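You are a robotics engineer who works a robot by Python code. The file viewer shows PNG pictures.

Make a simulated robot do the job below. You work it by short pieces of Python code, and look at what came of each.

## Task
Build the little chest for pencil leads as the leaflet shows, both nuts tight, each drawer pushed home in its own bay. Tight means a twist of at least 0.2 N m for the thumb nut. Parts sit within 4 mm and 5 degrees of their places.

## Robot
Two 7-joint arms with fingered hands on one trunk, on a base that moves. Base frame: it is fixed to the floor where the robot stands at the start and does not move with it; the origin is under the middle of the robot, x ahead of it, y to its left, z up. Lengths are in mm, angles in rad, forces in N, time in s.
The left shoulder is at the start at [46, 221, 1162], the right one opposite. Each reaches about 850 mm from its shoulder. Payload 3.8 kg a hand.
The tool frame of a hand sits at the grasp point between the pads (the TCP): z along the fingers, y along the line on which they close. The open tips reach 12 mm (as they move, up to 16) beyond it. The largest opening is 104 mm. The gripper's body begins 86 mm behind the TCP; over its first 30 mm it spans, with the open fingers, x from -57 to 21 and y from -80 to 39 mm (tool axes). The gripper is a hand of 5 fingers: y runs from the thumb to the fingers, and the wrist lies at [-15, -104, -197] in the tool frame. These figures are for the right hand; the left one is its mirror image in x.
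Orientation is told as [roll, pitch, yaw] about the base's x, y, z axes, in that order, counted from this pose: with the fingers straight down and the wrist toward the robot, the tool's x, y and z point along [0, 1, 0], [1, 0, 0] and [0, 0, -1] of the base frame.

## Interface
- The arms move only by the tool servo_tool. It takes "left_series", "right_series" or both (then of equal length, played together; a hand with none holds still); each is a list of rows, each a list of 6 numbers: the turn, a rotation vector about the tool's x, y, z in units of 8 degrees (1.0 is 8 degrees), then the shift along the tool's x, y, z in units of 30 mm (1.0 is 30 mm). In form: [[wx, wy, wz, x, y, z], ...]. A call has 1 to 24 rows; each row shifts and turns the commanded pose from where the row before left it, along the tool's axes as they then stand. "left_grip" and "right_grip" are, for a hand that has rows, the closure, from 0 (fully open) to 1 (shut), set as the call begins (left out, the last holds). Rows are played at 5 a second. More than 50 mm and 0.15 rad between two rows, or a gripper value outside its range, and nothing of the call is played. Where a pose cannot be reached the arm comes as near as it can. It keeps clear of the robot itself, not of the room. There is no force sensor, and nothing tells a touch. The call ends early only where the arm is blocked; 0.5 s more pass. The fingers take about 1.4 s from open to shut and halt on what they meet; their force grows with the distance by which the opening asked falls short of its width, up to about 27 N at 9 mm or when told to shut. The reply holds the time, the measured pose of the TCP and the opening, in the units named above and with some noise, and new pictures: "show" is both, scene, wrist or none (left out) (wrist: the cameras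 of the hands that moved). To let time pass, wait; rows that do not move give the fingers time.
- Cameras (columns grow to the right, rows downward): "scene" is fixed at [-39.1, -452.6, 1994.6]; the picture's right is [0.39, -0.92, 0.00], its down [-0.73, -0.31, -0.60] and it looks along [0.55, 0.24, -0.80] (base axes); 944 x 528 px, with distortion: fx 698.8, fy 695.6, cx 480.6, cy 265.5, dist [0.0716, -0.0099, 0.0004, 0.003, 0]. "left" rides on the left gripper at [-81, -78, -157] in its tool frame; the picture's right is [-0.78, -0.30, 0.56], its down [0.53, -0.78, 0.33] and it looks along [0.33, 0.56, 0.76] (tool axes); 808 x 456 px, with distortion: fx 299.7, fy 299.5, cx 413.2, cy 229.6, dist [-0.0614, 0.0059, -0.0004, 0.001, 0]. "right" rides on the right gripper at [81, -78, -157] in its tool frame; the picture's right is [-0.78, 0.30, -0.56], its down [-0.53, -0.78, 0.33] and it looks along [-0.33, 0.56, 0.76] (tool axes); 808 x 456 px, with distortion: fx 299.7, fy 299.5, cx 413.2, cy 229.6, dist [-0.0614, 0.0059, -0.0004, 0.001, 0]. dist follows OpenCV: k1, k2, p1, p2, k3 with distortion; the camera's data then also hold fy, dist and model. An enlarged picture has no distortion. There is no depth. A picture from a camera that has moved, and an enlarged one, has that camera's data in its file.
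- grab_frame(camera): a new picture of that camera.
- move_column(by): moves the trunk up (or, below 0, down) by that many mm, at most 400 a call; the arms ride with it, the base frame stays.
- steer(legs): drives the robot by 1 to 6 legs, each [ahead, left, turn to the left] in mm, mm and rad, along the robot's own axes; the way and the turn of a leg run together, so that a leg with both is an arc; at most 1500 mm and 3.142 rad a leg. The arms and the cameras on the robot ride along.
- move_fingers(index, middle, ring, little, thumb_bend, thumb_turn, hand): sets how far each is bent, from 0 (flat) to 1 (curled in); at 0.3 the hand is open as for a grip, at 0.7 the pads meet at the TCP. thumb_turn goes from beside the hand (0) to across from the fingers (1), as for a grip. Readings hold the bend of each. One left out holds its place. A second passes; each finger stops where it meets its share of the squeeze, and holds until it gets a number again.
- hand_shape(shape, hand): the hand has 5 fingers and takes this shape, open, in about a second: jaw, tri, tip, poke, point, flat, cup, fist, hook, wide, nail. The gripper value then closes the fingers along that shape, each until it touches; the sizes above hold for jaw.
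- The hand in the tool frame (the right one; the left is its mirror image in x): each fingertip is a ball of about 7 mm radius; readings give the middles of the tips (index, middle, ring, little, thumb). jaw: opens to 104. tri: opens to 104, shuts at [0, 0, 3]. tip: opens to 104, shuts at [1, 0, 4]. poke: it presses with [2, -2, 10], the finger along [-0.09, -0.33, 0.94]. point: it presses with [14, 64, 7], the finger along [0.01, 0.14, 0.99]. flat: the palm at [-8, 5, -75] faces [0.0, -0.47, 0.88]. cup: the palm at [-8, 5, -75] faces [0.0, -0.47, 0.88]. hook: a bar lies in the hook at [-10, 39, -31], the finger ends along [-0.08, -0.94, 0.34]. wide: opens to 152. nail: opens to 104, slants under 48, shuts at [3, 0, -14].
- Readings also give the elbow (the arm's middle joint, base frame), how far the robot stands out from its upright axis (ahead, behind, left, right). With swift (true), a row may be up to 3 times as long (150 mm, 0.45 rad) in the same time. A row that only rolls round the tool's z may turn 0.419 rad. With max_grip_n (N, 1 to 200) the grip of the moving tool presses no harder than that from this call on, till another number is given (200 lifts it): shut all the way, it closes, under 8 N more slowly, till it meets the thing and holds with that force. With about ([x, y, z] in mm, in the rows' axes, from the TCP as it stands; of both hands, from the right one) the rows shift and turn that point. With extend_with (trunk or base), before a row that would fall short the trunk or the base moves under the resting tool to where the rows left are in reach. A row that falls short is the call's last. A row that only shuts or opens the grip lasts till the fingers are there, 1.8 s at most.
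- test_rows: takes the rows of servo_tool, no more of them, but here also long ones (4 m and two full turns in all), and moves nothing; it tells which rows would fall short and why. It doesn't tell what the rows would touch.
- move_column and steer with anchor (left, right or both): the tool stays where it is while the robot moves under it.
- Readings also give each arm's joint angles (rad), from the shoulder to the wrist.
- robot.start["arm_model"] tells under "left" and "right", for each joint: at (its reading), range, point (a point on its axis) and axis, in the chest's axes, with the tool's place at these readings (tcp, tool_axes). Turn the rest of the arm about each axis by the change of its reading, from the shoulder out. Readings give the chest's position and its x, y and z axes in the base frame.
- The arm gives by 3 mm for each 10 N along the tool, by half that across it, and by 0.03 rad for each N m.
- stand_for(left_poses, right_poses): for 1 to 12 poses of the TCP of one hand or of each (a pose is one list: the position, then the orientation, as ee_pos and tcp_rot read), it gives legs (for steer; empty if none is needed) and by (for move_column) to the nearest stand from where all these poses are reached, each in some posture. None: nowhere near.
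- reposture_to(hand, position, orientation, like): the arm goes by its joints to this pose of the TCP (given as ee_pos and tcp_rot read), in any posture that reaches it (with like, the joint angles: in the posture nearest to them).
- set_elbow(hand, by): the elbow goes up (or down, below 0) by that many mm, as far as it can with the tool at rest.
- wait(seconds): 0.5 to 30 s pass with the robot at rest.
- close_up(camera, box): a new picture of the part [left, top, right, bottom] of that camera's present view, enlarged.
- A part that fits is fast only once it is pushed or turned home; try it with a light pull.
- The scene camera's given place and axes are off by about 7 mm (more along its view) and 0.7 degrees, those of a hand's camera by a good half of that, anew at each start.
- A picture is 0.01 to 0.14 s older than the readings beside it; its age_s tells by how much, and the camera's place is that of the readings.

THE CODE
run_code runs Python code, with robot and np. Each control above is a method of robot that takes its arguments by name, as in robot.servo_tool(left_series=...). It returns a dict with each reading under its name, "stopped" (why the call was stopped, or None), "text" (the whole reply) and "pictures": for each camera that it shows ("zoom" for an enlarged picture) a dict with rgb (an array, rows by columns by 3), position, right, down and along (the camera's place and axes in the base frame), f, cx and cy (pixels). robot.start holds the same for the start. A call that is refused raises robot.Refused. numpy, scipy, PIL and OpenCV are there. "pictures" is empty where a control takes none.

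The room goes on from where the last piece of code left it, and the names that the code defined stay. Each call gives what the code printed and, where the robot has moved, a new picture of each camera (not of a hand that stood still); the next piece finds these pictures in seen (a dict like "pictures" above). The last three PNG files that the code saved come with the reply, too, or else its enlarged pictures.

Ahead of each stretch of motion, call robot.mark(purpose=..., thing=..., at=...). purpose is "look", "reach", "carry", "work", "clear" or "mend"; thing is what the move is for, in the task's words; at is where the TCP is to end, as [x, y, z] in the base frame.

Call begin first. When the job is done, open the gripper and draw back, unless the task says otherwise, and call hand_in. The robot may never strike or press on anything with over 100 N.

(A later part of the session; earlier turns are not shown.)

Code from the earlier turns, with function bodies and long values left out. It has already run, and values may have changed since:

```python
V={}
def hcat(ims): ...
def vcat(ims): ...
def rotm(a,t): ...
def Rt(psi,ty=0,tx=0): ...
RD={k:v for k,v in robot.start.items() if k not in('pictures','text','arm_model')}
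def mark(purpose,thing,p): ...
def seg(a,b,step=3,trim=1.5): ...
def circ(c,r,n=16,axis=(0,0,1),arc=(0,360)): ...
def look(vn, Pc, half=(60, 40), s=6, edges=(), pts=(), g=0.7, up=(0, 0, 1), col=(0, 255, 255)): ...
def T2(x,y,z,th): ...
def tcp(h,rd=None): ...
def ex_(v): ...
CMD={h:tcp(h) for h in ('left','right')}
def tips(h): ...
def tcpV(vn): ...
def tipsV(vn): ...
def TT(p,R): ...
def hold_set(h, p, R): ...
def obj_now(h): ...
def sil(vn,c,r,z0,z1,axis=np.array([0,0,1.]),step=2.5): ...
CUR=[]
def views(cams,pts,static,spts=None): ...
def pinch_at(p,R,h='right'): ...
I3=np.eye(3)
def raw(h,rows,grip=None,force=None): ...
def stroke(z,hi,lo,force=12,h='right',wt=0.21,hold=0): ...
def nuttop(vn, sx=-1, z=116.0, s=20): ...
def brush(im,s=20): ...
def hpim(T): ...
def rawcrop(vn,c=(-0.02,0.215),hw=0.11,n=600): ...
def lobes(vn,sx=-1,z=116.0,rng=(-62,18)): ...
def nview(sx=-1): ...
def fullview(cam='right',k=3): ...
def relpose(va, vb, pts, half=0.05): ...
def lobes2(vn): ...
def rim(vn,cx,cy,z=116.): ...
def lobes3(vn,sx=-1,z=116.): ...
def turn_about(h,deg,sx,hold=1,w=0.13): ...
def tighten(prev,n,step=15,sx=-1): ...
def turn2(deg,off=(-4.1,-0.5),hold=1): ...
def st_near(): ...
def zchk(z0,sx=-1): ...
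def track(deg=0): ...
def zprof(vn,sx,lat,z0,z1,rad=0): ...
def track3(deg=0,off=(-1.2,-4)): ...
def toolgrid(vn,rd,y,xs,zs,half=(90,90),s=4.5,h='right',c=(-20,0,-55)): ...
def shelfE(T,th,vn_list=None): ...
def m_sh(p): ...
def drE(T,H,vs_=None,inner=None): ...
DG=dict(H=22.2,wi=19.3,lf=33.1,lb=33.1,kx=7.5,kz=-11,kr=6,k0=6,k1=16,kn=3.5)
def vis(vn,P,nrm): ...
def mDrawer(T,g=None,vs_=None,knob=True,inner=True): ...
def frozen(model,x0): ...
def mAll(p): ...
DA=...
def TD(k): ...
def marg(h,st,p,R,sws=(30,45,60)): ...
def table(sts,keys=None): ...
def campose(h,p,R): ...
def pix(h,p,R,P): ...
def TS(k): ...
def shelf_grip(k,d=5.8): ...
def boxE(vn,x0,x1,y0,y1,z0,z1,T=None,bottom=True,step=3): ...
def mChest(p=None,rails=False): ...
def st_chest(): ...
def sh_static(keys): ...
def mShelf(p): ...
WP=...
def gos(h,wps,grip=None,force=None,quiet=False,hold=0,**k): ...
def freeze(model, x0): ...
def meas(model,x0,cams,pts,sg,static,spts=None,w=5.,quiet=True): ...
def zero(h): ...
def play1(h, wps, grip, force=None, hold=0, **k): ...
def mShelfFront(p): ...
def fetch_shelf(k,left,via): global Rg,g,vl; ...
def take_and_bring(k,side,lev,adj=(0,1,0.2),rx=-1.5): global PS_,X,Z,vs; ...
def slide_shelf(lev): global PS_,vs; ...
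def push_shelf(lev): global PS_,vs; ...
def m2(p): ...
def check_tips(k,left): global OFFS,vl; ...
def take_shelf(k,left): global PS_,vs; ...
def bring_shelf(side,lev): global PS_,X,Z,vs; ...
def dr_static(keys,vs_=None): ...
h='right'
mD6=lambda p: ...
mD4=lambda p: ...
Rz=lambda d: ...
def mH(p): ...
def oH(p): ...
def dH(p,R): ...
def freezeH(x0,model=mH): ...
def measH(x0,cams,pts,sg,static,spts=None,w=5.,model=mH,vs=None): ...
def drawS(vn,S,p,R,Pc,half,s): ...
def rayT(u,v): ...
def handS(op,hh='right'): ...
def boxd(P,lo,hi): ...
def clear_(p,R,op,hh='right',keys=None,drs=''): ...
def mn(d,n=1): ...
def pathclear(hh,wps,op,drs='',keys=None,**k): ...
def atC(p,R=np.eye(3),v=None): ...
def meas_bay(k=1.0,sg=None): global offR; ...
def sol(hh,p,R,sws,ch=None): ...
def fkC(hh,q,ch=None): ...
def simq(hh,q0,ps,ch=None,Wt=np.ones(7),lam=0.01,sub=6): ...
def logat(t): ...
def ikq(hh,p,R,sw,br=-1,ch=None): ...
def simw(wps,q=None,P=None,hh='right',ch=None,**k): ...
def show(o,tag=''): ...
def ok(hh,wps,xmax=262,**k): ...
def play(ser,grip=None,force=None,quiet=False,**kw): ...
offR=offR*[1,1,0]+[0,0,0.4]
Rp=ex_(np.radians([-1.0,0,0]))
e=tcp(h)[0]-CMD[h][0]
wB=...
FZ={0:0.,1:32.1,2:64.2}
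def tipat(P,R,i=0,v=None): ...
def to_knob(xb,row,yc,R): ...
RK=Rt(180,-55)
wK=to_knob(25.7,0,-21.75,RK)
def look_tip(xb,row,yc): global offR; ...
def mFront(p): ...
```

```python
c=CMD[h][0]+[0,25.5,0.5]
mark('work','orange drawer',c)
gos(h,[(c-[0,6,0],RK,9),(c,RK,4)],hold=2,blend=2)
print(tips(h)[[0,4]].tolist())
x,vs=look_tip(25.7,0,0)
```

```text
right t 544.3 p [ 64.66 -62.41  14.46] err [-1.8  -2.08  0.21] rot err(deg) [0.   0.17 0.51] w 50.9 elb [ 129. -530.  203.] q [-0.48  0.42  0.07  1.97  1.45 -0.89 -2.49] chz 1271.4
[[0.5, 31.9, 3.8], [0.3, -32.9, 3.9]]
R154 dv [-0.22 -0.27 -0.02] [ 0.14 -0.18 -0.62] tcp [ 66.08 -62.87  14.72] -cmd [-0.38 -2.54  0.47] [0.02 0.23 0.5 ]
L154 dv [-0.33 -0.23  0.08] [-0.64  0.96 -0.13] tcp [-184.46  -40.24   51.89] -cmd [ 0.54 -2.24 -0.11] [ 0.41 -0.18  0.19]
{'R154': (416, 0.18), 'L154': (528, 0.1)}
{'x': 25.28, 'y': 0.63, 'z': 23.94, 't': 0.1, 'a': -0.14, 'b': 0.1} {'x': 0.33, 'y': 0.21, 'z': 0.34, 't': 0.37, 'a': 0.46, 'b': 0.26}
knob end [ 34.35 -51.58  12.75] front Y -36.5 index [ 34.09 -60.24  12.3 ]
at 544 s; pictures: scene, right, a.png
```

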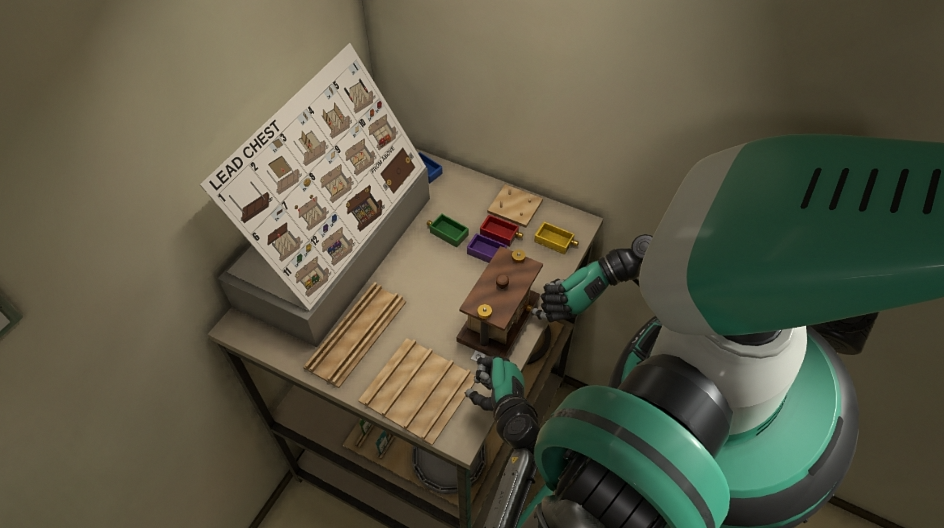

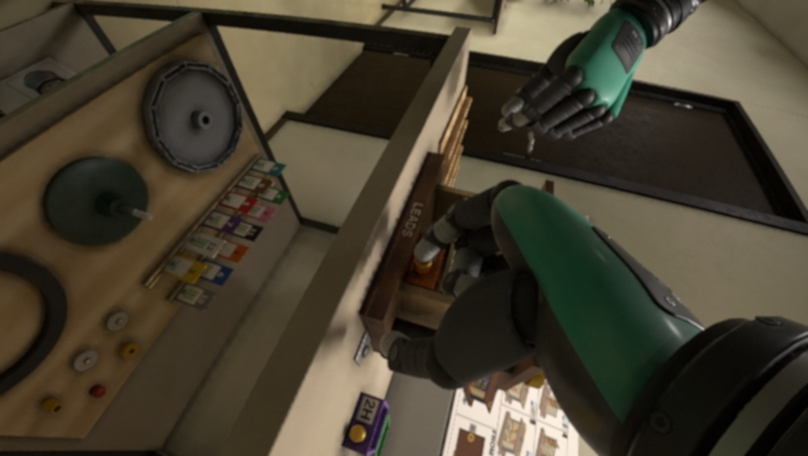

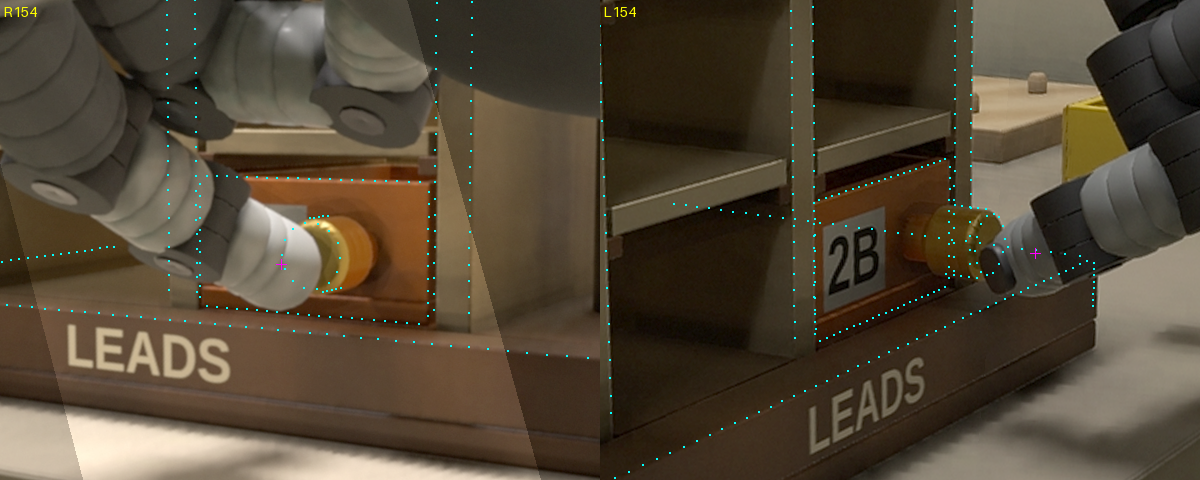

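```python
pt,Rt_=tcpV(vs[0]); S=handS(50.9)[:21]
ims=[]
for v in vs:
    Pc=pt+Rt_@[5,40,-15]
    ims.append(vcat([look(v,Pc,(45,35),7),drawS(v,S,pt,Rt_,Pc,(45,35),7)]))
hcat(ims).save('/tmp/a.png')
```

```text
at 544 s; pictures: a.png
```

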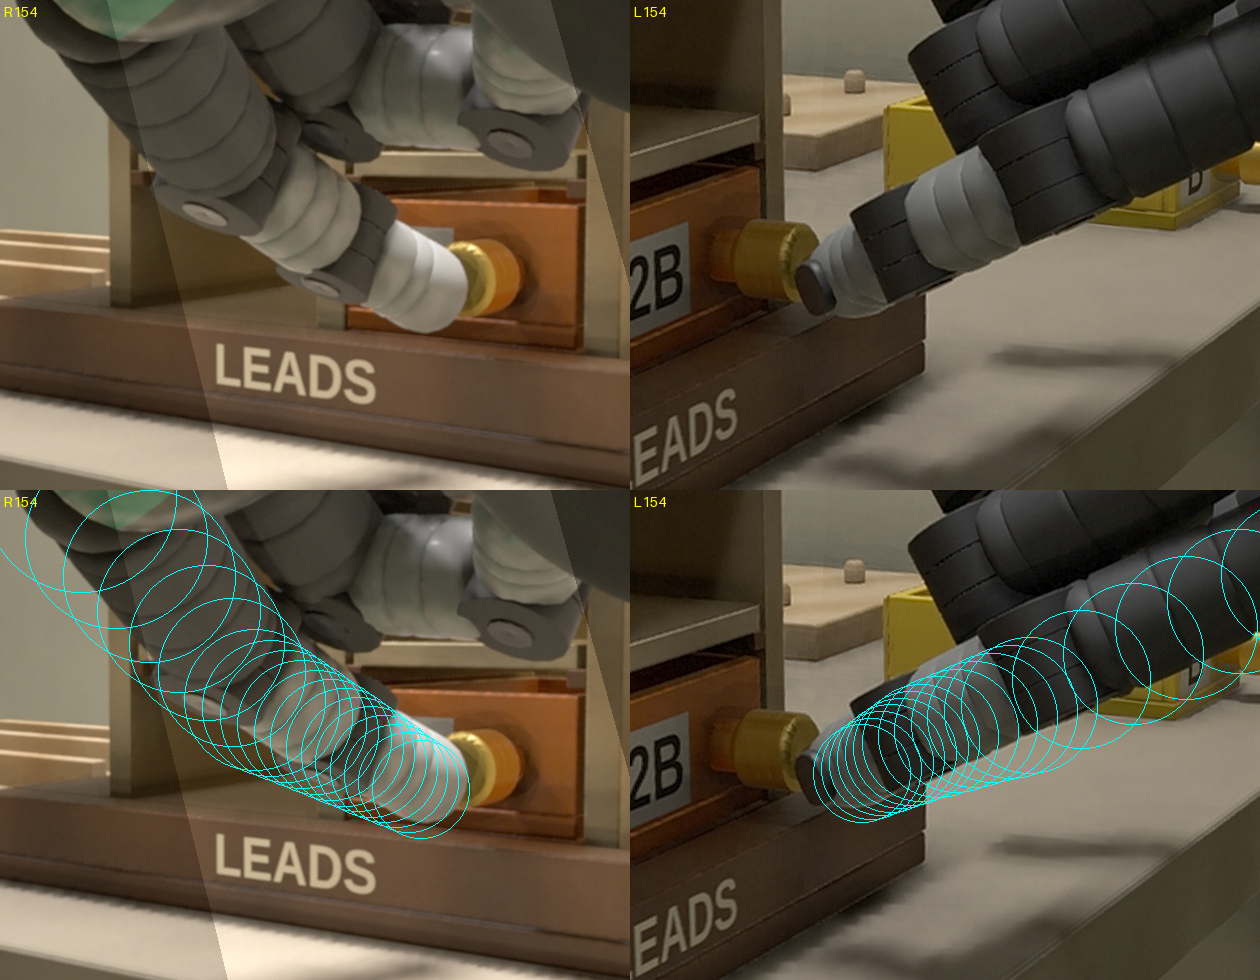

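```python
def rayV(vn,u,v):
    L=V[vn]['last']; Rv=np.array([L['right'],L['down'],L['along']]); d=Rv.T@np.array([(u-L['cx'])/L['f'],(v-L['cy'])/L['f'],1]); return L['position'],d/np.linalg.norm(d)
def triV(a):
    A=np.zeros((3,3));b=np.zeros(3)
    for o_,d in a: M=np.eye(3)-np.outer(d,d); A+=M; b+=M@o_
    return np.linalg.solve(A,b)
for nm,a,b in [('tip',(425,287),(238,270)),('DIP',(350,243),(277,243)),('PIP',(237,172),(415,170)),('mPIP',(305,100),(335,88))]:
    P_=triV([rayV(vs[0],*a),rayV(vs[1],*b)]); print(nm,(Rt_.T@(P_-pt)).round(1))
print(tips(h)[0])
```

```text
tip [ 1.3 31.4  2.4]
DIP [ 1.4 38.5 -9.3]
PIP [  4.6  41.4 -34.6]
mPIP [-11.1  39.6 -29.7]
[ 0.5 31.9  3.8]
at 544 s; pictures: none, as the robot has not moved
```

```python
def handS(op,hh='right'):
    S=[]; a=op/2+7
    def chain(pts,rs):
        for (p,q,r0,r1) in zip(pts[:-1],pts[1:],rs[:-1],rs[1:]):
            for f in np.linspace(0,1,7): S.append(np.r_[np.array(p)*(1-f)+np.array(q)*f,r0*(1-f)+r1*f])
    chain([(12,31,-77),(5,27+a*0.45,-34.5),(1.5,12+a*0.82,-9.3),(0.5,a,3.8),(0.5,a+1,9.5)],[10,9,7.8,7.1,3])
    chain([(-10,32,-73),(-10,31,-26),(-9,2,-29),(-8,-3,-49)],[10,9.5,8.5,7.3])
    chain([(-30,29,-76),(-29,24,-32),(-26,-2,-36),(-25,-7,-57)],[10,9.5,8.5,7.3])
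    chain([(-49,24,-80),(-46,19,-41),(-39,-4,-44),(-36,-8,-62)],[9.5,9,8.5,7.3])
    chain([(0,-35,-90),(0,-22-a*0.45,-48),(0,-8-a*0.9,-14),(0,-a,3.5),(0,-a-3,9)],[18,13,10,7.3,3])
    for xx in (8,-15,-43): chain([(xx,20,-88),(xx*0.7-5,-25,-120),(-15,-65,-155)],[14,19,26])
    chain([(-15,-65,-155),(-15,-104,-197)],[28,40])
    S=np.array(S)
    if hh=='left': S[:,0]*=-1
    return S
T=TD('R')
for ps_ in (172,176,180):
  for tl in (45,52,58):
    row=[]
    for ly,lz in ((-26,-9),(-29,-8),(-31,-8),(-32,-7)):
        Rg=Rt(ps_,-tl); g=pinch_at(T(0,ly,lz),Rg); d=clear_(g,Rg,46,drs='PRY'); row.append('P %.1f R %.1f Y %.0f wall %.0f'%(d['P'],d['R'],d['Y'],d['wall']))
    print(ps_,tl,' | '.join(row))
```

```text
172 45 P -8.1 R -0.1 Y 15 wall 30 | P -7.3 R -0.1 Y 14 wall 30 | P -7.3 R -0.1 Y 13 wall 30 | P -6.6 R -0.1 Y 13 wall 30
172 52 P -8.2 R -0.1 Y 10 wall 32 | P -8.2 R -0.1 Y 9 wall 32 | P -8.2 R -0.1 Y 8 wall 32 | P -7.3 R -0.1 Y 9 wall 32
172 58 P -9.1 R -0.1 Y 5 wall 34 | P -8.3 R -0.1 Y 5 wall 34 | P -7.6 R -0.1 Y 4 wall 34 | P -6.8 R -0.1 Y 4 wall 34
176 45 P -7.7 R 0.1 Y 17 wall 20 | P -7.3 R 0.1 Y 16 wall 20 | P -6.5 R 0.1 Y 14 wall 20 | P -6.2 R 0.1 Y 15 wall 20
176 52 P -7.7 R 0.1 Y 11 wall 21 | P -7.6 R 0.1 Y 11 wall 21 | P -6.3 R 0.1 Y 9 wall 21 | P -5.8 R 0.1 Y 10 wall 21
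176 58 P -7.8 R 0.1 Y 6 wall 22 | P -7.0 R 0.1 Y 6 wall 22 | P -6.1 R 0.1 Y 5 wall 22 | P -5.3 R 0.1 Y 5 wall 22
180 45 P -7.1 R 0.2 Y 18 wall 11 | P -5.9 R 0.2 Y 17 wall 11 | P -4.9 R 0.2 Y 16 wall 11 | P -4.3 R 0.2 Y 16 wall 10
180 52 P -7.1 R 0.2 Y 13 wall 11 | P -5.6 R 0.2 Y 12 wall 11 | P -4.4 R 0.2 Y 11 wall 11 | P -4.0 R 0.2 Y 11 wall 10
180 58 P -7.0 R 0.2 Y 7 wall 11 | P -5.3 R 0.2 Y 7 wall 11 | P -4.2 R 0.2 Y 6 wall 11 | P -3.7 R 0.2 Y 7 wall 10
at 544 s; pictures: none, as the robot has not moved
```

```python
DA.update(Ox=25.3,Oy=0.6,Ot=0)
RS=rotm([0,1,0],np.radians(-14))@Rt(176,-50); print(RS@[0,-61,0])
i47=np.array([0.5,30.3,3.8])
for X in (168,165,162,159):
    c=np.array([X,52.5,-5.5])-RS@i47; print(X,c.round(),mn(clear_(c,RS,47,drs='PRY'),5))
c=np.array([149,52.5,-5.5])-RS@i47; print(149,mn(clear_(c,RS,47,drs='RY'),5))
offR=np.array([0,-0.5,0.])
pre=np.array([169,51,14.])-RS@i47
w1=[(CMD[h][0]+[4,-16,2],RK),(np.array([160,-68,48.]),Rt(178,-52)),(pre+[-5,-25,16],RS),(pre,RS,20)]
print(pathclear(h,w1,49,'PRY')); show(simw(w1))
```

```text
[59.04 -4.26 14.72]
168 [196.  48.   5.] P 0 table 5 R 8 Y 9 pegs 18
165 [193.  48.   5.] P -2 table 5 R 6 Y 9 pegs 20
162 [190.  48.   5.] P -4 R 4 table 5 Y 9 pegs 22
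159 [187.  48.   5.] P -6 R 3 table 5 Y 9 pegs 25
149 R 3 table 5 Y 10 brk 27 pegs 34
8 rows; P 9 R 12 base 18 table 24
 [-0.02  0.59 -0.02  1.65  1.27 -0.95 -2.29] elb [ 193. -426.  209.] maxX 195 min margin 0.49 j7 min|j6| 0.90
at 544 s; pictures: none, as the robot has not moved
```

```python
RS=rotm([0,1,0],np.radians(-18))@Rt(176,-50)
ix=lambda X,Y,Z,R: np.array([X,Y,Z])-R@i47-offR
pre=ix(170.5,51,14,RS)
w1=[(CMD[h][0]+[4,-16,2],RK),(np.array([160,-68,50.]),Rt(178,-52)),(pre+[-5,-25,18],RS),(pre,RS,25),(ix(170.5,53,-5,RS),RS,12)]
w2=[(ix(155,53,-5,RS),RS,5)]
print(pathclear(h,w1,49,'PRY',blend=15), mn(clear_(w2[0][0],RS,47,drs='RY'),3))
mark('reach','red drawer',w1[-1][0])
gos(h,w1,grip=1-47/104,blend=15,hold=1)
RP=[(110,40,-10),(240,40,-10),(110,150,5),(240,150,5)]
vs=views(['right'],RP,lambda:dr_static('PR')); vn=vs[0]; print(tipsV(vn)[[0,4]])
look(vn,(175,65,0),(70,50),6,edges=mDrawer(TD('P'))+mDrawer(TD('R')),pts=list(tipsV(vn)[[0,4]])).save('/tmp/a.png')
```

```text
9 rows; P 1 table 5 R 7 Y 14 table 6 R 7 Y 13
right t 546.5 p [196.81  49.24   7.36] err [-1.39  0.44  0.39] rot err(deg) [ 0.1   0.07 -0.06] w 46.1 elb [ 191. -424.  206.] q [-0.01  0.58 -0.07  1.63  1.19 -0.89 -2.29] chz 1270.4
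search score 0.179  shift [-0.31  1.34 -0.81 -0.07 -0.05  0.03]
{'R155': (201, 0.14)}
R155 dv [ 0.19 -1.32  0.93] [ 0.29  0.03 -0.65] tcp [198.7   48.53   7.98] -cmd [ 0.5  -0.27  1.01] [ 0.06  0.08 -0.11]
[[171.41  53.27  -3.29]
 [229.8   47.93  16.93]]
at 547 s; pictures: scene, right, a.png
```

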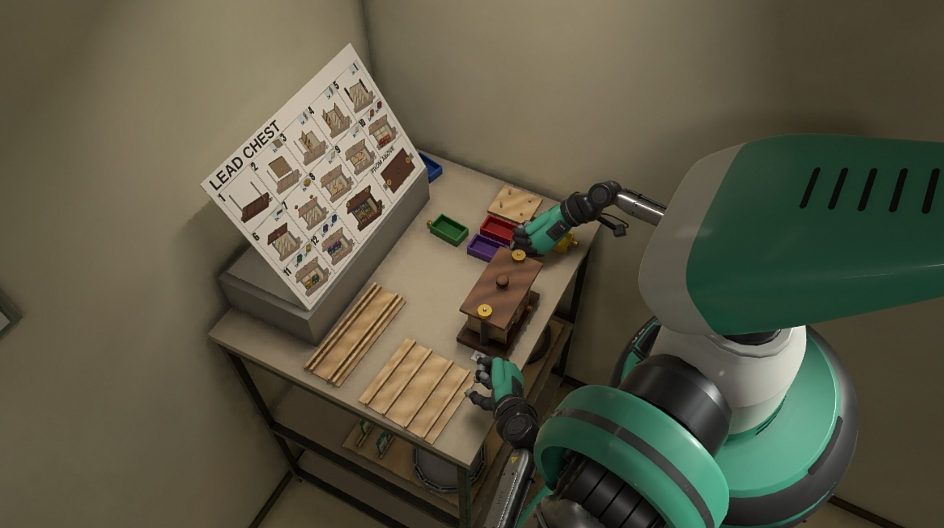

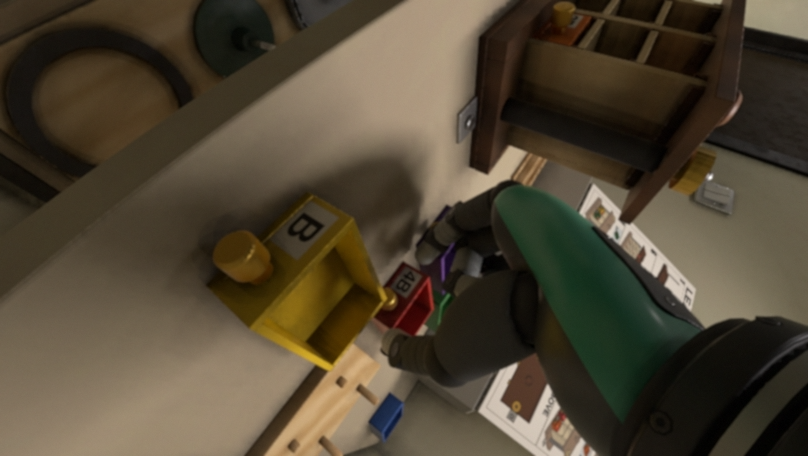

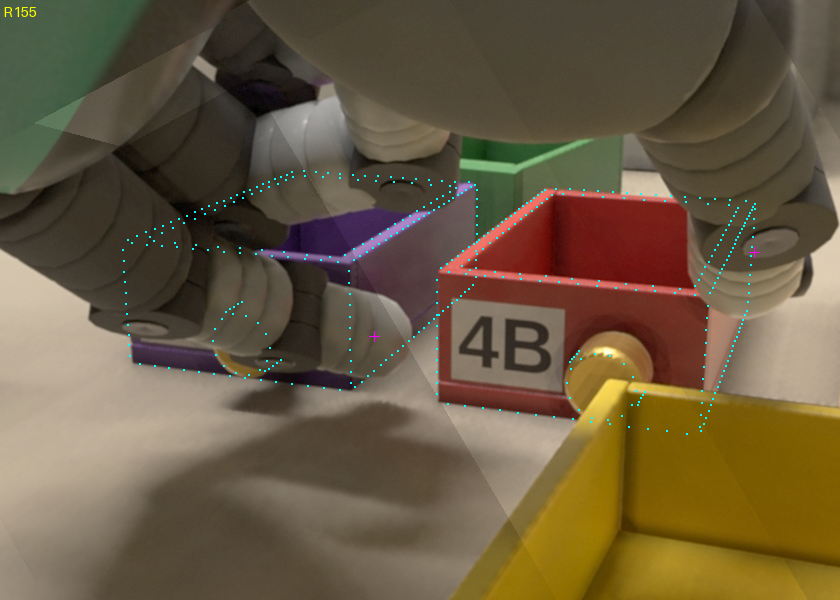

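```python
offR=tcpV(vn)[0]-CMD[h][0]; i47=tips(h)[0]
_hS=handS
def handS(op,hh='right'):
    S=_hS(op,hh); s=1 if hh=='right' else -1
    return np.r_[S,[[s*88,-84,-168,24]]]
Rg=Rt(177,-51); T=TD('R')
gpre=pinch_at(T(-0.7,-48,-8.5),Rg)-offR
w2=[(ix(166,53,-5,RS),RS,6),(ix(154.5,53,-5,RS),RS,6)]
w3=[(ix(166,52.5,-4,RS),RS,14),(gpre,Rg,12)]
print(mn(clear_(gpre,Rg,46,drs='RY'),4))
mark('work','purple drawer',w2[-1][0])
gos(h,w2,blend=3)
mark('reach','red drawer',gpre+[0,20,0])
gos(h,w3,blend=6,hold=2)
vs=views(['right','scene'],RP,lambda:dr_static('R')+st_chest(),spts=[(100,50,0),(240,50,0),(100,240,0),(240,240,0)]); vn=vs[0]; print(tipsV(vn)[[0,4]])
xp,_=measH(dict(x=137,y=103,z=5.2,t=-11,a=0,b=0),None,None,dict(x=3,y=3,t=4,z=0.2),lambda:dr_static('R')+st_chest(),vs=vs,w=7)
hcat([look(v,(175,85,0),(70,55),5,edges=mH(xp)+mDrawer(TD('R')),pts=list(tipsV(vn)[[0,4]])) for v in vs]).save('/tmp/a.png')
```

```text
Y -0 R 6 table 6 pegs 10
right t 547.5 p [180.53  48.33   7.36] err [-0.76 -0.27  2.06] rot err(deg) [-0.02 -0.03 -0.1 ] w 46.1 elb [ 182. -425.  204.] q [-0.02  0.56 -0.09  1.66  1.14 -0.88 -2.25] chz 1270.4
right t 549.0 p [196.81  51.95  -1.14] err [-1.4  -0.15  0.44] rot err(deg) [ 0.35  0.27 -0.04] w 46.1 elb [ 182. -401.  200.] q [ 0.07  0.52  0.01  1.38  1.56 -1.04 -2.52] chz 1270.4
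search score 0.150  shift [-0.61  1.44 -0.38  0.02 -0.03 -0.03]
{'R156': (80, 0.11)}
R156 dv [-0.04 -0.21  0.24] [-0.16  0.08 -0.11] tcp [198.17  52.18  -1.57] -cmd [-0.03  0.08  0.01] [ 0.2   0.29 -0.11]
[[168.64  56.46  -3.69]
 [230.51  52.17  -2.76]]
{'R156': (254, 0.14), 'S156': (348, 0.22)}
{'x': 134.52, 'y': 104.78, 'z': 5.13, 't': -7.25, 'a': -0.0, 'b': -0.0} {'x': 0.12, 'y': 0.2, 'z': 0.12, 't': 0.23, 'a': 0.01, 'b': 0.01}
at 549 s; pictures: scene, right, a.png
```

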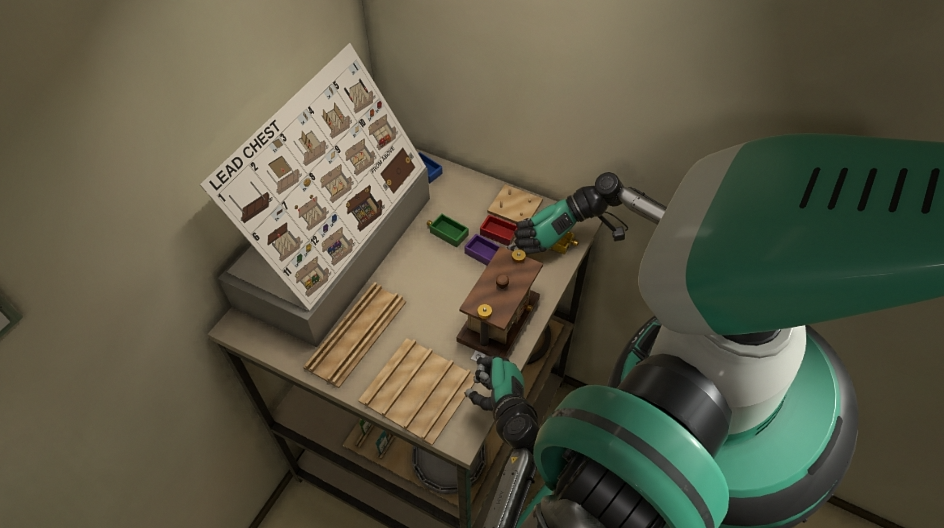

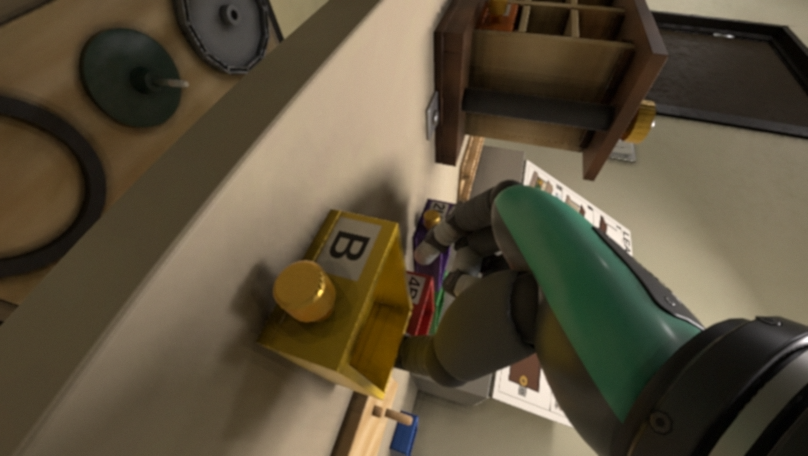

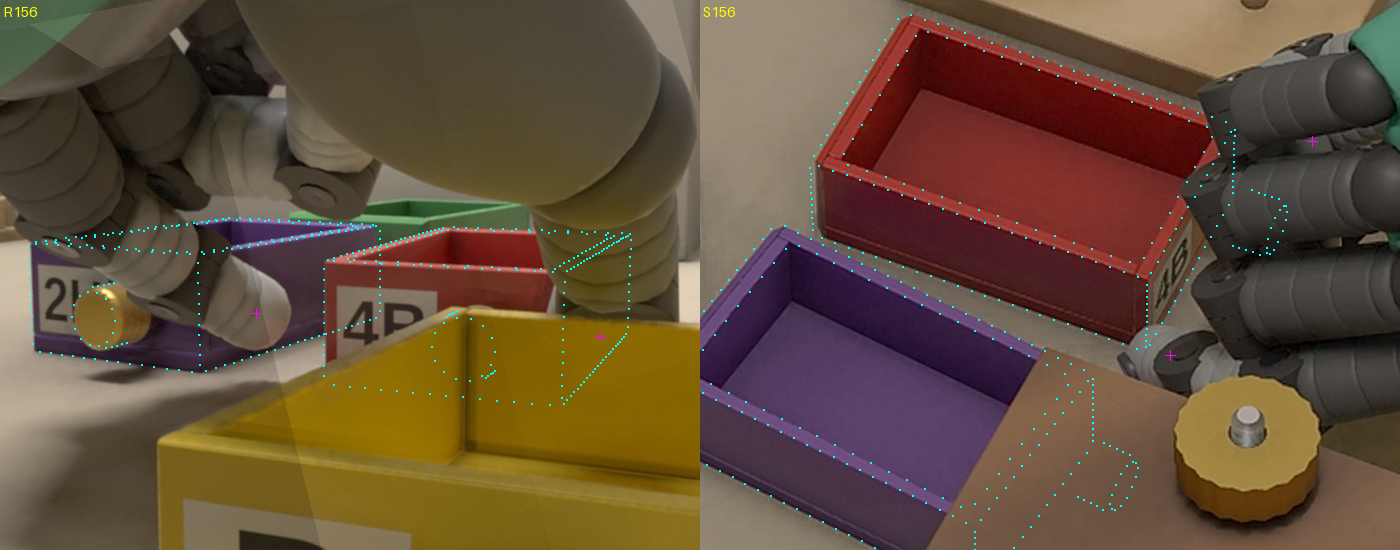

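```python
DA.update(Px=xp['x'],Py=xp['y'],Pt=xp['t'])
xr,_=measH(dict(x=DA['Rx'],y=DA['Ry'],z=5.2,t=DA['Rt'],a=0,b=0),None,None,dict(x=1.5,y=1.5,t=1.5,z=0.2),lambda:st_chest(),vs=vs)
v2=views(['right'],[(210,-55,-18),(262,-55,5),(215,30,5),(260,30,5)]+RP,lambda:st_chest()+mH(xr)+dr_static('P'))
xy,_=measH(dict(x=DA['Yx'],y=DA['Yy'],z=5.2,t=DA['Yt'],a=0,b=0),None,None,dict(x=1.5,y=1.5,t=1.5,z=0.2),lambda:st_chest()+mH(xr)+dr_static('P'),vs=v2)
hcat([look(v2[0],(230,-30,0),(40,30),9,edges=mH(xy)),look(vs[1],(190,90,0),(50,40),7,edges=mDrawer(T2(xr['x'],xr['y'],5.2,xr['t']),vs_=[vs[1]]))]).save('/tmp/a.png')
print(tipsV(v2[0])[[0,4]])
```

```text
{'R156': (122, 0.17), 'S156': (276, 0.14)}
{'x': 200.2, 'y': 102.26, 'z': 5.25, 't': 0.02, 'a': 0.0, 'b': -0.0} {'x': 0.17, 'y': 0.13, 'z': 0.19, 't': 0.19, 'a': 0.01, 'b': 0.01}
search score 0.175  shift [-0.61  1.05 -0.43  0.02 -0.03 -0.02]
{'R157': (239, 0.12)}
R157 dv [ 0.17 -0.82  0.43] [-0.41 -0.07  0.18] tcp [198.38  51.57  -1.43] -cmd [ 0.18 -0.54  0.14] [ 0.19  0.28 -0.1 ]
{'R157': (433, 0.11)}
{'x': 236.3, 'y': -12.48, 'z': 5.39, 't': -1.56, 'a': -0.0, 'b': -0.0} {'x': 0.31, 'y': 0.61, 'z': 0.15, 't': 0.19, 'a': 0.01, 'b': 0.01}
[[168.84  55.89  -3.57]
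 [230.7   51.62  -2.63]]
at 549 s; pictures: a.png
```

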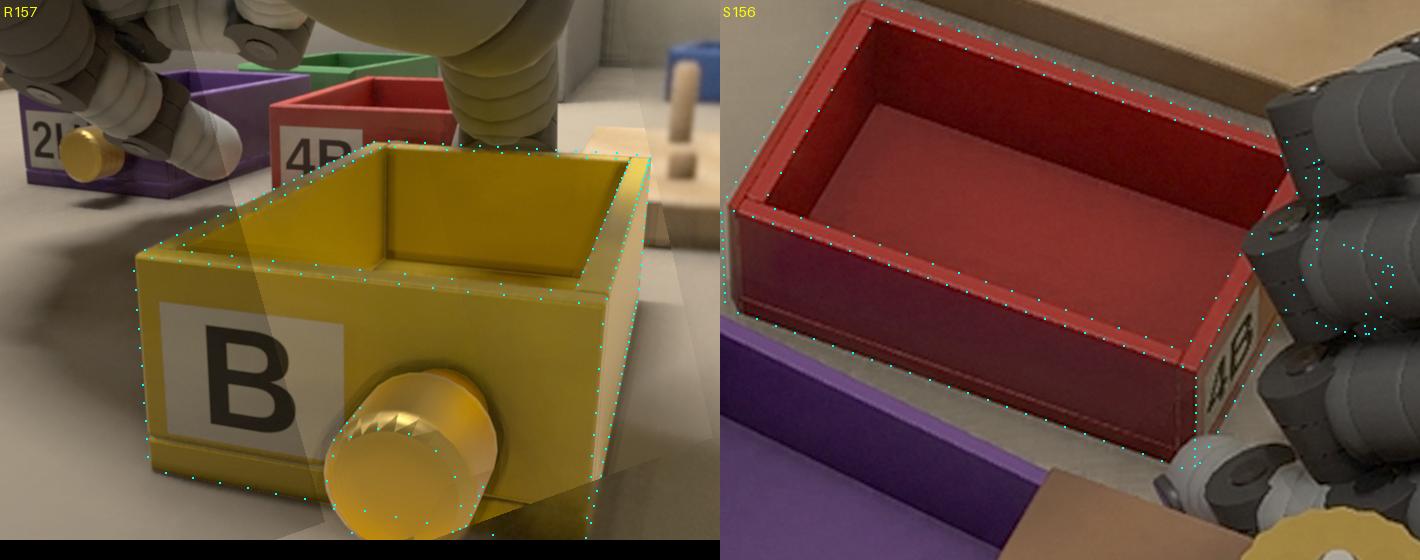

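```python
DA.update(Rx=xr['x'],Ry=xr['y'],Rt=xr['t'],Yx=236.1,Yy=-12.4,Yt=-1.58); T=TD('R'); offR=tcpV(v2[0])[0]-CMD[h][0]
for ps_ in (177,179,181):
  for op in (46.1,49.5):
    Rg=Rt(ps_,-51); print(ps_,op,[mn(clear_(pinch_at(T(dx,ly,-8.5),Rg),Rg,op,drs='PR',keys=['wall','pegs']),4) for dx,ly in ((0,-28),(0.7,-29))])
```

```text
177 46.1 ['R 0 P 3 pegs 8 wall 18', 'R 1 P 4 pegs 8 wall 17']
177 49.5 ['P 1 R 2 pegs 7 wall 18', 'P 2 R 2 pegs 6 wall 17']
179 46.1 ['R 0 P 3 pegs 8 wall 13', 'R 1 P 4 pegs 8 wall 12']
179 49.5 ['R 2 P 2 pegs 7 wall 13', 'R 2 P 3 pegs 6 wall 12']
181 46.1 ['R 0 P 4 wall 8 pegs 8', 'R 1 P 5 wall 7 pegs 7']
181 49.5 ['R 2 P 3 pegs 7 wall 8', 'R 2 P 4 pegs 6 wall 7']
at 549 s; pictures: none, as the robot has not moved
```

```python
Rg=Rt(179,-51); g=pinch_at(T(0.2,-27.5,-8.5),Rg)-offR+[0,0.8,0]
mark('reach','red drawer',g)
play1(h,[(np.array([g[0],CMD[h][0][1]+4,g[2]]),Rg,6),(g,Rg,8)],1-50/104,hold=1,blend=3)
def pinch_lift(key,thing,dz,static,pts,F=16,shift=(0,0,0)):
    global offR
    raw(h,[[0]*6],1,F); print(tips(h)[[0,4]].tolist(),RD[h+'_gripper_width'])
    hold_set(h,np.array([DA[key+'x'],DA[key+'y'],5.2])-offR,Rz(DA[key+'t'])); Rc=CMD[h][1]
    c1=CMD[h][0]+[0,0,dz]+np.array(shift); mark('carry',thing,c1)
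    gos(h,[(CMD[h][0]+[0,0,6],Rc,8),(c1,Rc,16)],hold=2,blend=3)
    p,R=obj_now(h); x0=dH(p+offR,R)
    x,vs=measH(x0,[h,'scene'],list(pts)+[p+[-30,-55,-25],p+[30,-55,5]],dict(x=2,y=2,z=3,t=2.5,a=4,b=2.5),static,spts=[p+[-60,-60,0],p+[60,60,0]])
    hcat([look(v,oH(x)[0],(70,55),5,edges=mH(x)) for v in vs]).save('/tmp/a.png')
    p,R=oH(x); print('tips',((tipsV(vs[0])-p)@R)[[0,4]].round(1).tolist(),tips(h)[[0,4]].tolist())
    offR=tcpV(vs[0])[0]-CMD[h][0]; hold_set(h,p-offR,R); return x,vs
x,vs=pinch_lift('R','red drawer',30,lambda:dr_static('YP')+st_chest(),RP+[(210,-55,-18),(262,-55,5)])
```

```text
right t 550.6 p [198.96  74.17   0.76] err [-0.75  0.54  1.47] rot err(deg) [ 0.17  0.23 -0.15] w 48.6 elb [ 182. -367.  204.] q [ 0.18  0.51 -0.03  1.27  1.56 -1.09 -2.56] chz 1270.4
[[1.2, 26.5, 3.0], [0.1, -26.2, 3.4]] 39.4
right t 553.1 p [198.18  73.81  29.66] err [-1.53  0.18  0.37] rot err(deg) [ 0.17  0.23 -0.15] w 38.5 elb [ 192. -379.  205.] q [ 0.15  0.55 -0.01  1.38  1.55 -1.1  -2.46] chz 1270.4
R158 dv [-0.25 -0.07 -1.01] [-1.11  0.54 -0.73] tcp [200.07  72.96  29.64] -cmd [ 0.36 -0.67  0.35] [ 0.17  0.15 -0.01]
{'R158': (404, 0.09), 'S158': (407, 0.1)}
{'x': 198.68, 'y': 100.44, 'z': 34.58, 't': -0.71, 'a': -1.18, 'b': -0.99} {'x': 0.13, 'y': 0.14, 'z': 0.15, 't': 0.19, 'a': 0.19, 'b': 0.29}
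tips [[-24.9, -25.6, -7.8], [28.5, -25.3, -8.3]] [[1.2, 26.5, 3.0], [0.4, -26.9, 3.1]]
at 553 s; pictures: scene, right, a.png
```

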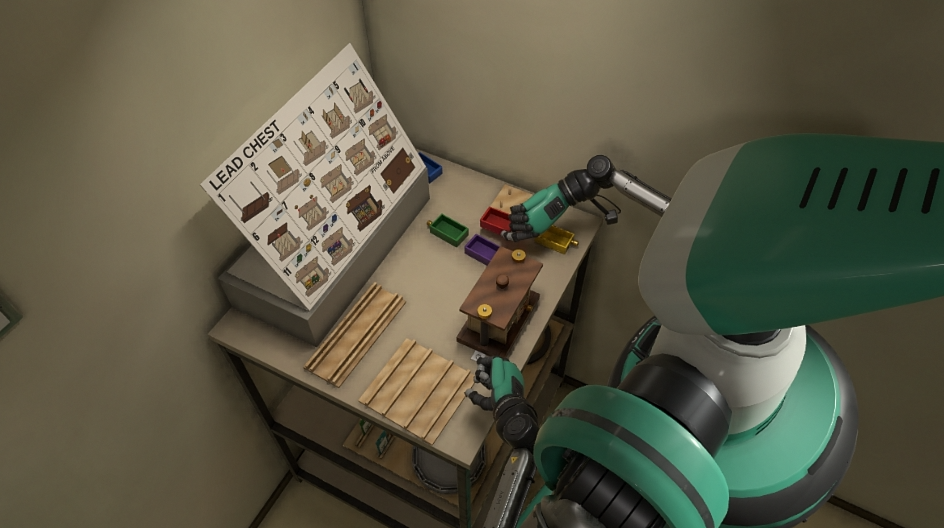

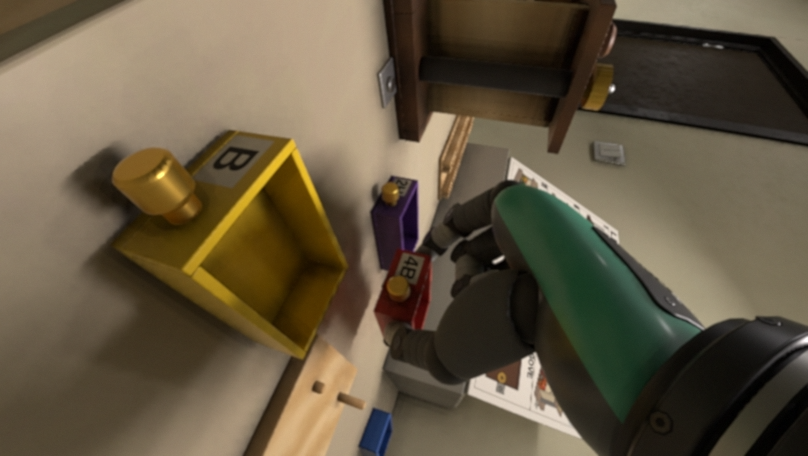

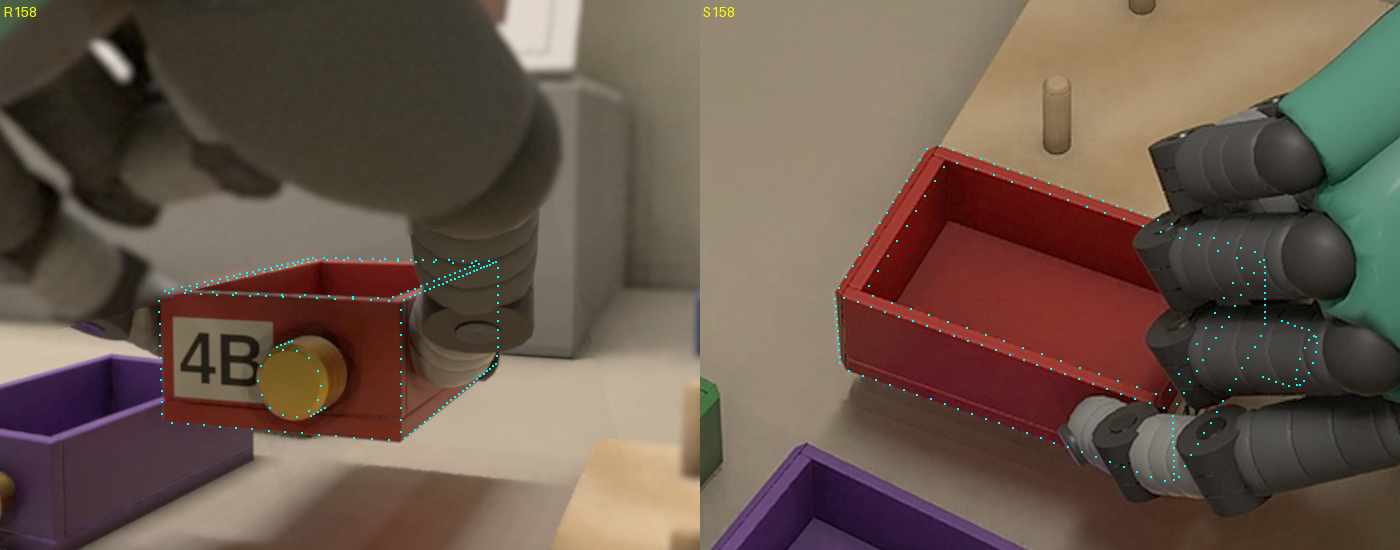

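```python
wps=[atC((182,10,43),Rz(-1)),atC((165,-92,38),Rz(-1)),atC((60,-104,30),I3),atC((-22,-100,27.5),I3),atC((-26.1,-82,26),I3,14)]
print(pathclear(h,wps,40,'YOP')); show(simw(wps))
mark('carry','red drawer',wps[-1][0]+[0,60,-2])
gos(h,wps,hold=3)
x,vs=meas_bay(sg=dict(x=2,y=2,z=2.5,t=2,a=3,b=2))
```

```text
12 rows; wall 16 Y 19 P 22 table 33
 [-0.67  0.28 -0.05  2.18  1.17 -0.82 -2.36] elb [  74. -581.  218.] maxX 191 min margin 0.31 j4 min|j6| 0.81
right t 556.2 p [ -25.73 -107.57   21.26] err [-0.91  1.11  1.14] rot err(deg) [-0.04 -0.08 -0.01] w 38.5 elb [  75. -578.  219.] q [-0.67  0.28 -0.06  2.18  1.16 -0.82 -2.35] chz 1272.2
R159 dv [0.83 0.46 0.32] [ 0.38  0.43 -0.71] tcp [ -24.94 -108.21   20.87] -cmd [-0.12  0.47  0.75] [ 0.   -0.07 -0.02]
L159 dv [-0.47 -0.39 -0.14] [-0.29  0.89 -0.16] tcp [-184.63  -39.93   51.64] -cmd [ 0.37 -1.93 -0.36] [ 0.4  -0.19  0.19]
{'R159': (404, 0.17), 'L159': (568, 0.11), 'S159': (535, 0.26)}
{'x': -25.97, 'y': -81.5, 'z': 24.85, 't': -1.21, 'a': -1.44, 'b': 1.01} {'x': 0.1, 'y': 0.11, 'z': 0.11, 't': 0.17, 'a': 0.14, 'b': 0.19}
back bottom L [-47.65 -44.52   1.32] R [ -3.57 -45.46   0.54] back top [-25.2  -44.42  23.92] front top [ -26.74 -118.58   25.78]
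tips [[-24.9, -25.5, -7.5], [28.6, -24.9, -7.8]] w 38.5
at 556 s; pictures: scene, right, a.png
```

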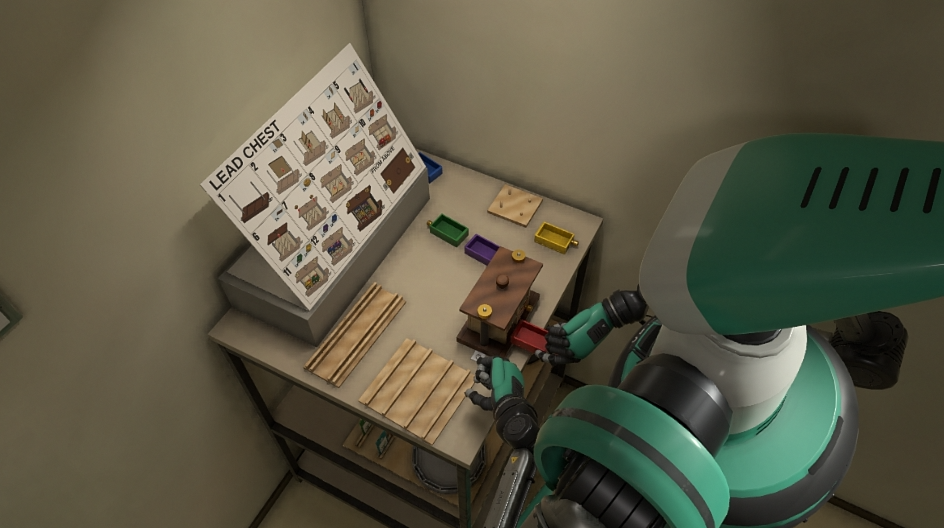

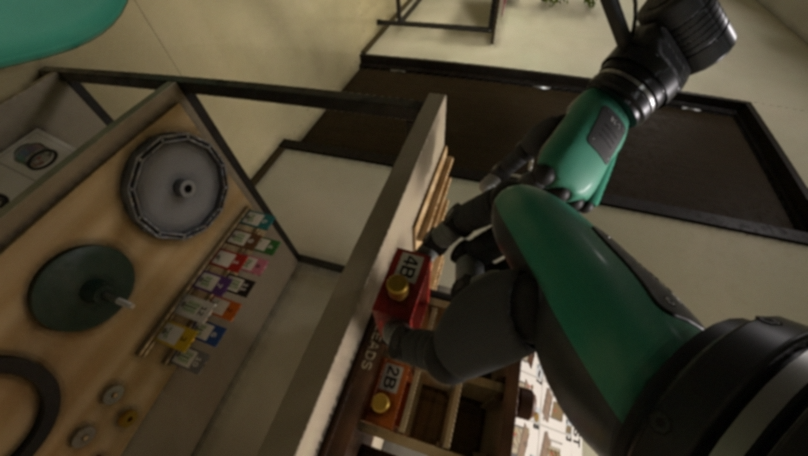

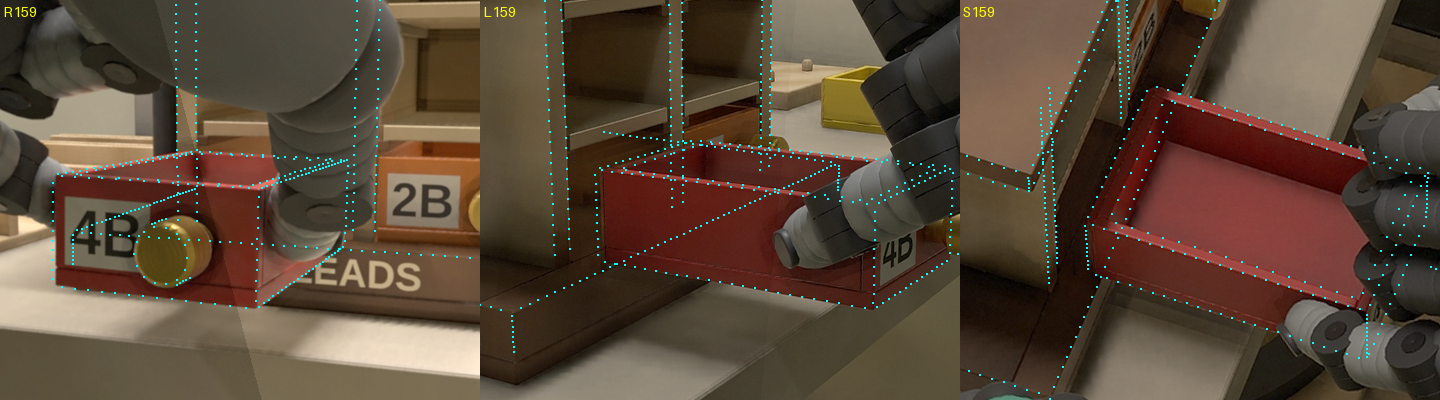

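```python
Rp=ex_(np.radians([-0.8,0,0]))
wB=[atC((-26.1,-77.5,23.6),Rp,3),atC((-26.1,-65,23.5),Rp,4)]
gos(h,wB,hold=1,blend=1)
x,vs=meas_bay(sg=dict(x=1.5,y=3,z=2,t=2,a=2,b=2))
```

```text
right t 557.5 p [-24.79 -90.66  18.76] err [-0.48  1.45  0.26] rot err(deg) [-0.15  0.25 -0.2 ] w 38.2 elb [  81. -561.  210.] q [-0.6   0.28 -0.07  2.14  1.15 -0.83 -2.34] chz 1272.2
R160 dv [-0.46 -0.51  0.24] [ 0.03 -0.17  0.17] tcp [-23.98 -92.98  19.53] -cmd [ 0.33 -0.88  1.03] [-0.06  0.31 -0.19]
L160 dv [-0.43 -0.36  0.11] [-0.39  1.53 -0.31] tcp [-184.62  -39.71   51.68] -cmd [ 0.38 -1.71 -0.32] [ 0.38 -0.14  0.18]
{'R160': (416, 0.11), 'L160': (559, 0.11), 'S160': (530, 0.26)}
{'x': -25.63, 'y': -65.85, 'z': 24.13, 't': -0.0, 'a': -0.11, 'b': 0.6} {'x': 0.1, 'y': 0.12, 'z': 0.1, 't': 0.18, 'a': 0.13, 'b': 0.19}
back bottom L [-47.92 -28.79   1.29] R [ -3.82 -28.79   0.83] back top [-25.63 -28.75  24.06] front top [ -25.63 -102.95   24.2 ]
tips [[-24.8, -25.8, -7.6], [28.7, -25.3, -7.7]] w 38.2
at 558 s; pictures: scene, right, a.png
```

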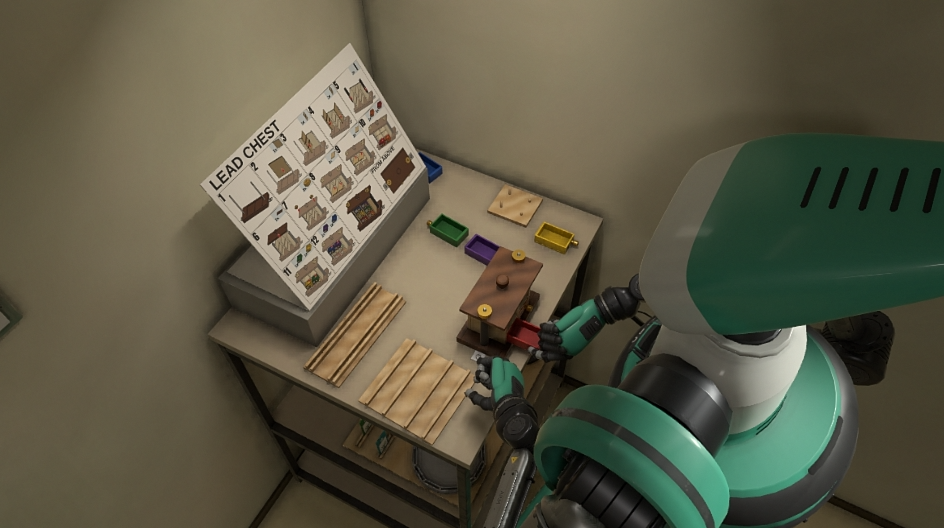

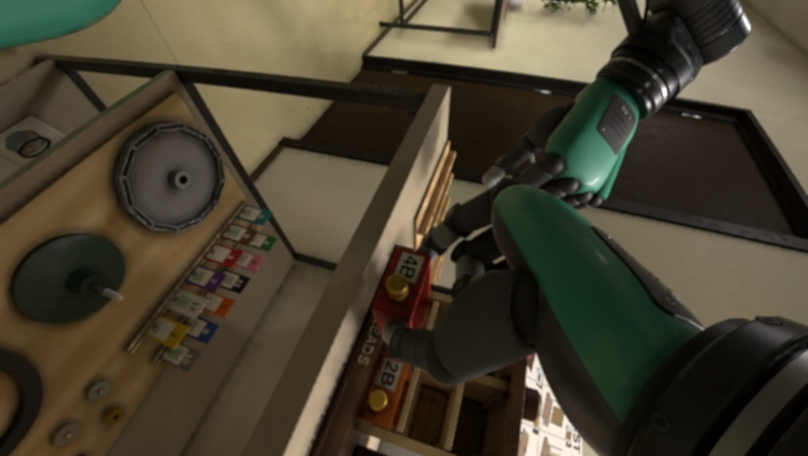

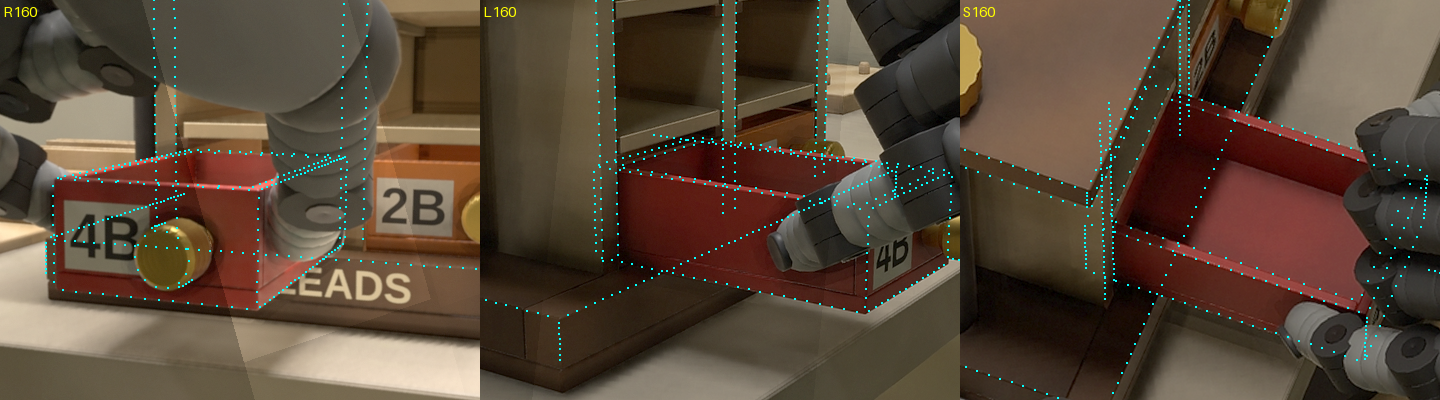

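```python
wB=[atC((-26.0,-23,24.0),I3,12)]
print(mn(clear_(wB[0][0]+offR,wB[0][1],38),3))
gos(h,wB,hold=1)
e=tcp(h)[0]-CMD[h][0]; assert e[1]>-3
mark('clear','red drawer',CMD[h][0]+[40,-36,0])
raw(h,[[0]*6],1-51/104)
wK=to_knob(-26.1,0,-22.5,RK); DA.update(Rx=-26.1,Ry=-22.5,Rt=0)
print(pathclear(h,wK,51,'OR'))
gos(h,wK,blend=10,v=25,hold=1)
x,vs=look_tip(-26.1,0,-22.5)
```

```text
body 2 lid 8 base 9
right t 558.7 p [-25.47 -47.99  19.06] err [-0.84  1.26  0.73] rot err(deg) [ 0.04  0.45 -0.31] w 38.5 elb [  76. -521.  190.] q [-0.44  0.26 -0.11  2.06  1.09 -0.87 -2.27] chz 1271.6
4 rows; R 5 base 11 body 17 O 18
right t 561.5 p [ 12.75 -88.45  16.06] err [-2.74  0.19  2.63] rot err(deg) [-0.05 -0.    0.11] w 51.1 elb [  95. -562.  212.] q [-0.59  0.33  0.01  2.09  1.31 -0.83 -2.46] chz 1271.7
R161 dv [-1.25 -0.2  -0.4 ] [ 0.07 -1.17 -0.56] tcp [ 14.23 -88.5   14.76] -cmd [-1.27  0.13  1.33] [-0.06 -0.02  0.09]
L161 dv [-0.4  -0.35  0.05] [-0.54  1.54  0.23] tcp [-184.66  -39.76   51.61] -cmd [ 0.34 -1.76 -0.39] [ 0.38 -0.15  0.21]
{'R161': (379, 0.13), 'L161': (521, 0.11)}
{'x': -26.31, 'y': -21.38, 'z': 23.36, 't': 0.07, 'a': -0.3, 'b': 0.05} {'x': 0.32, 'y': 0.21, 'z': 0.33, 't': 0.38, 'a': 0.46, 'b': 0.25}
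knob end [-17.26 -73.63  12.33] front Y -58.54 index [-18.69 -84.21  12.25]
at 562 s; pictures: scene, right, a.png
```

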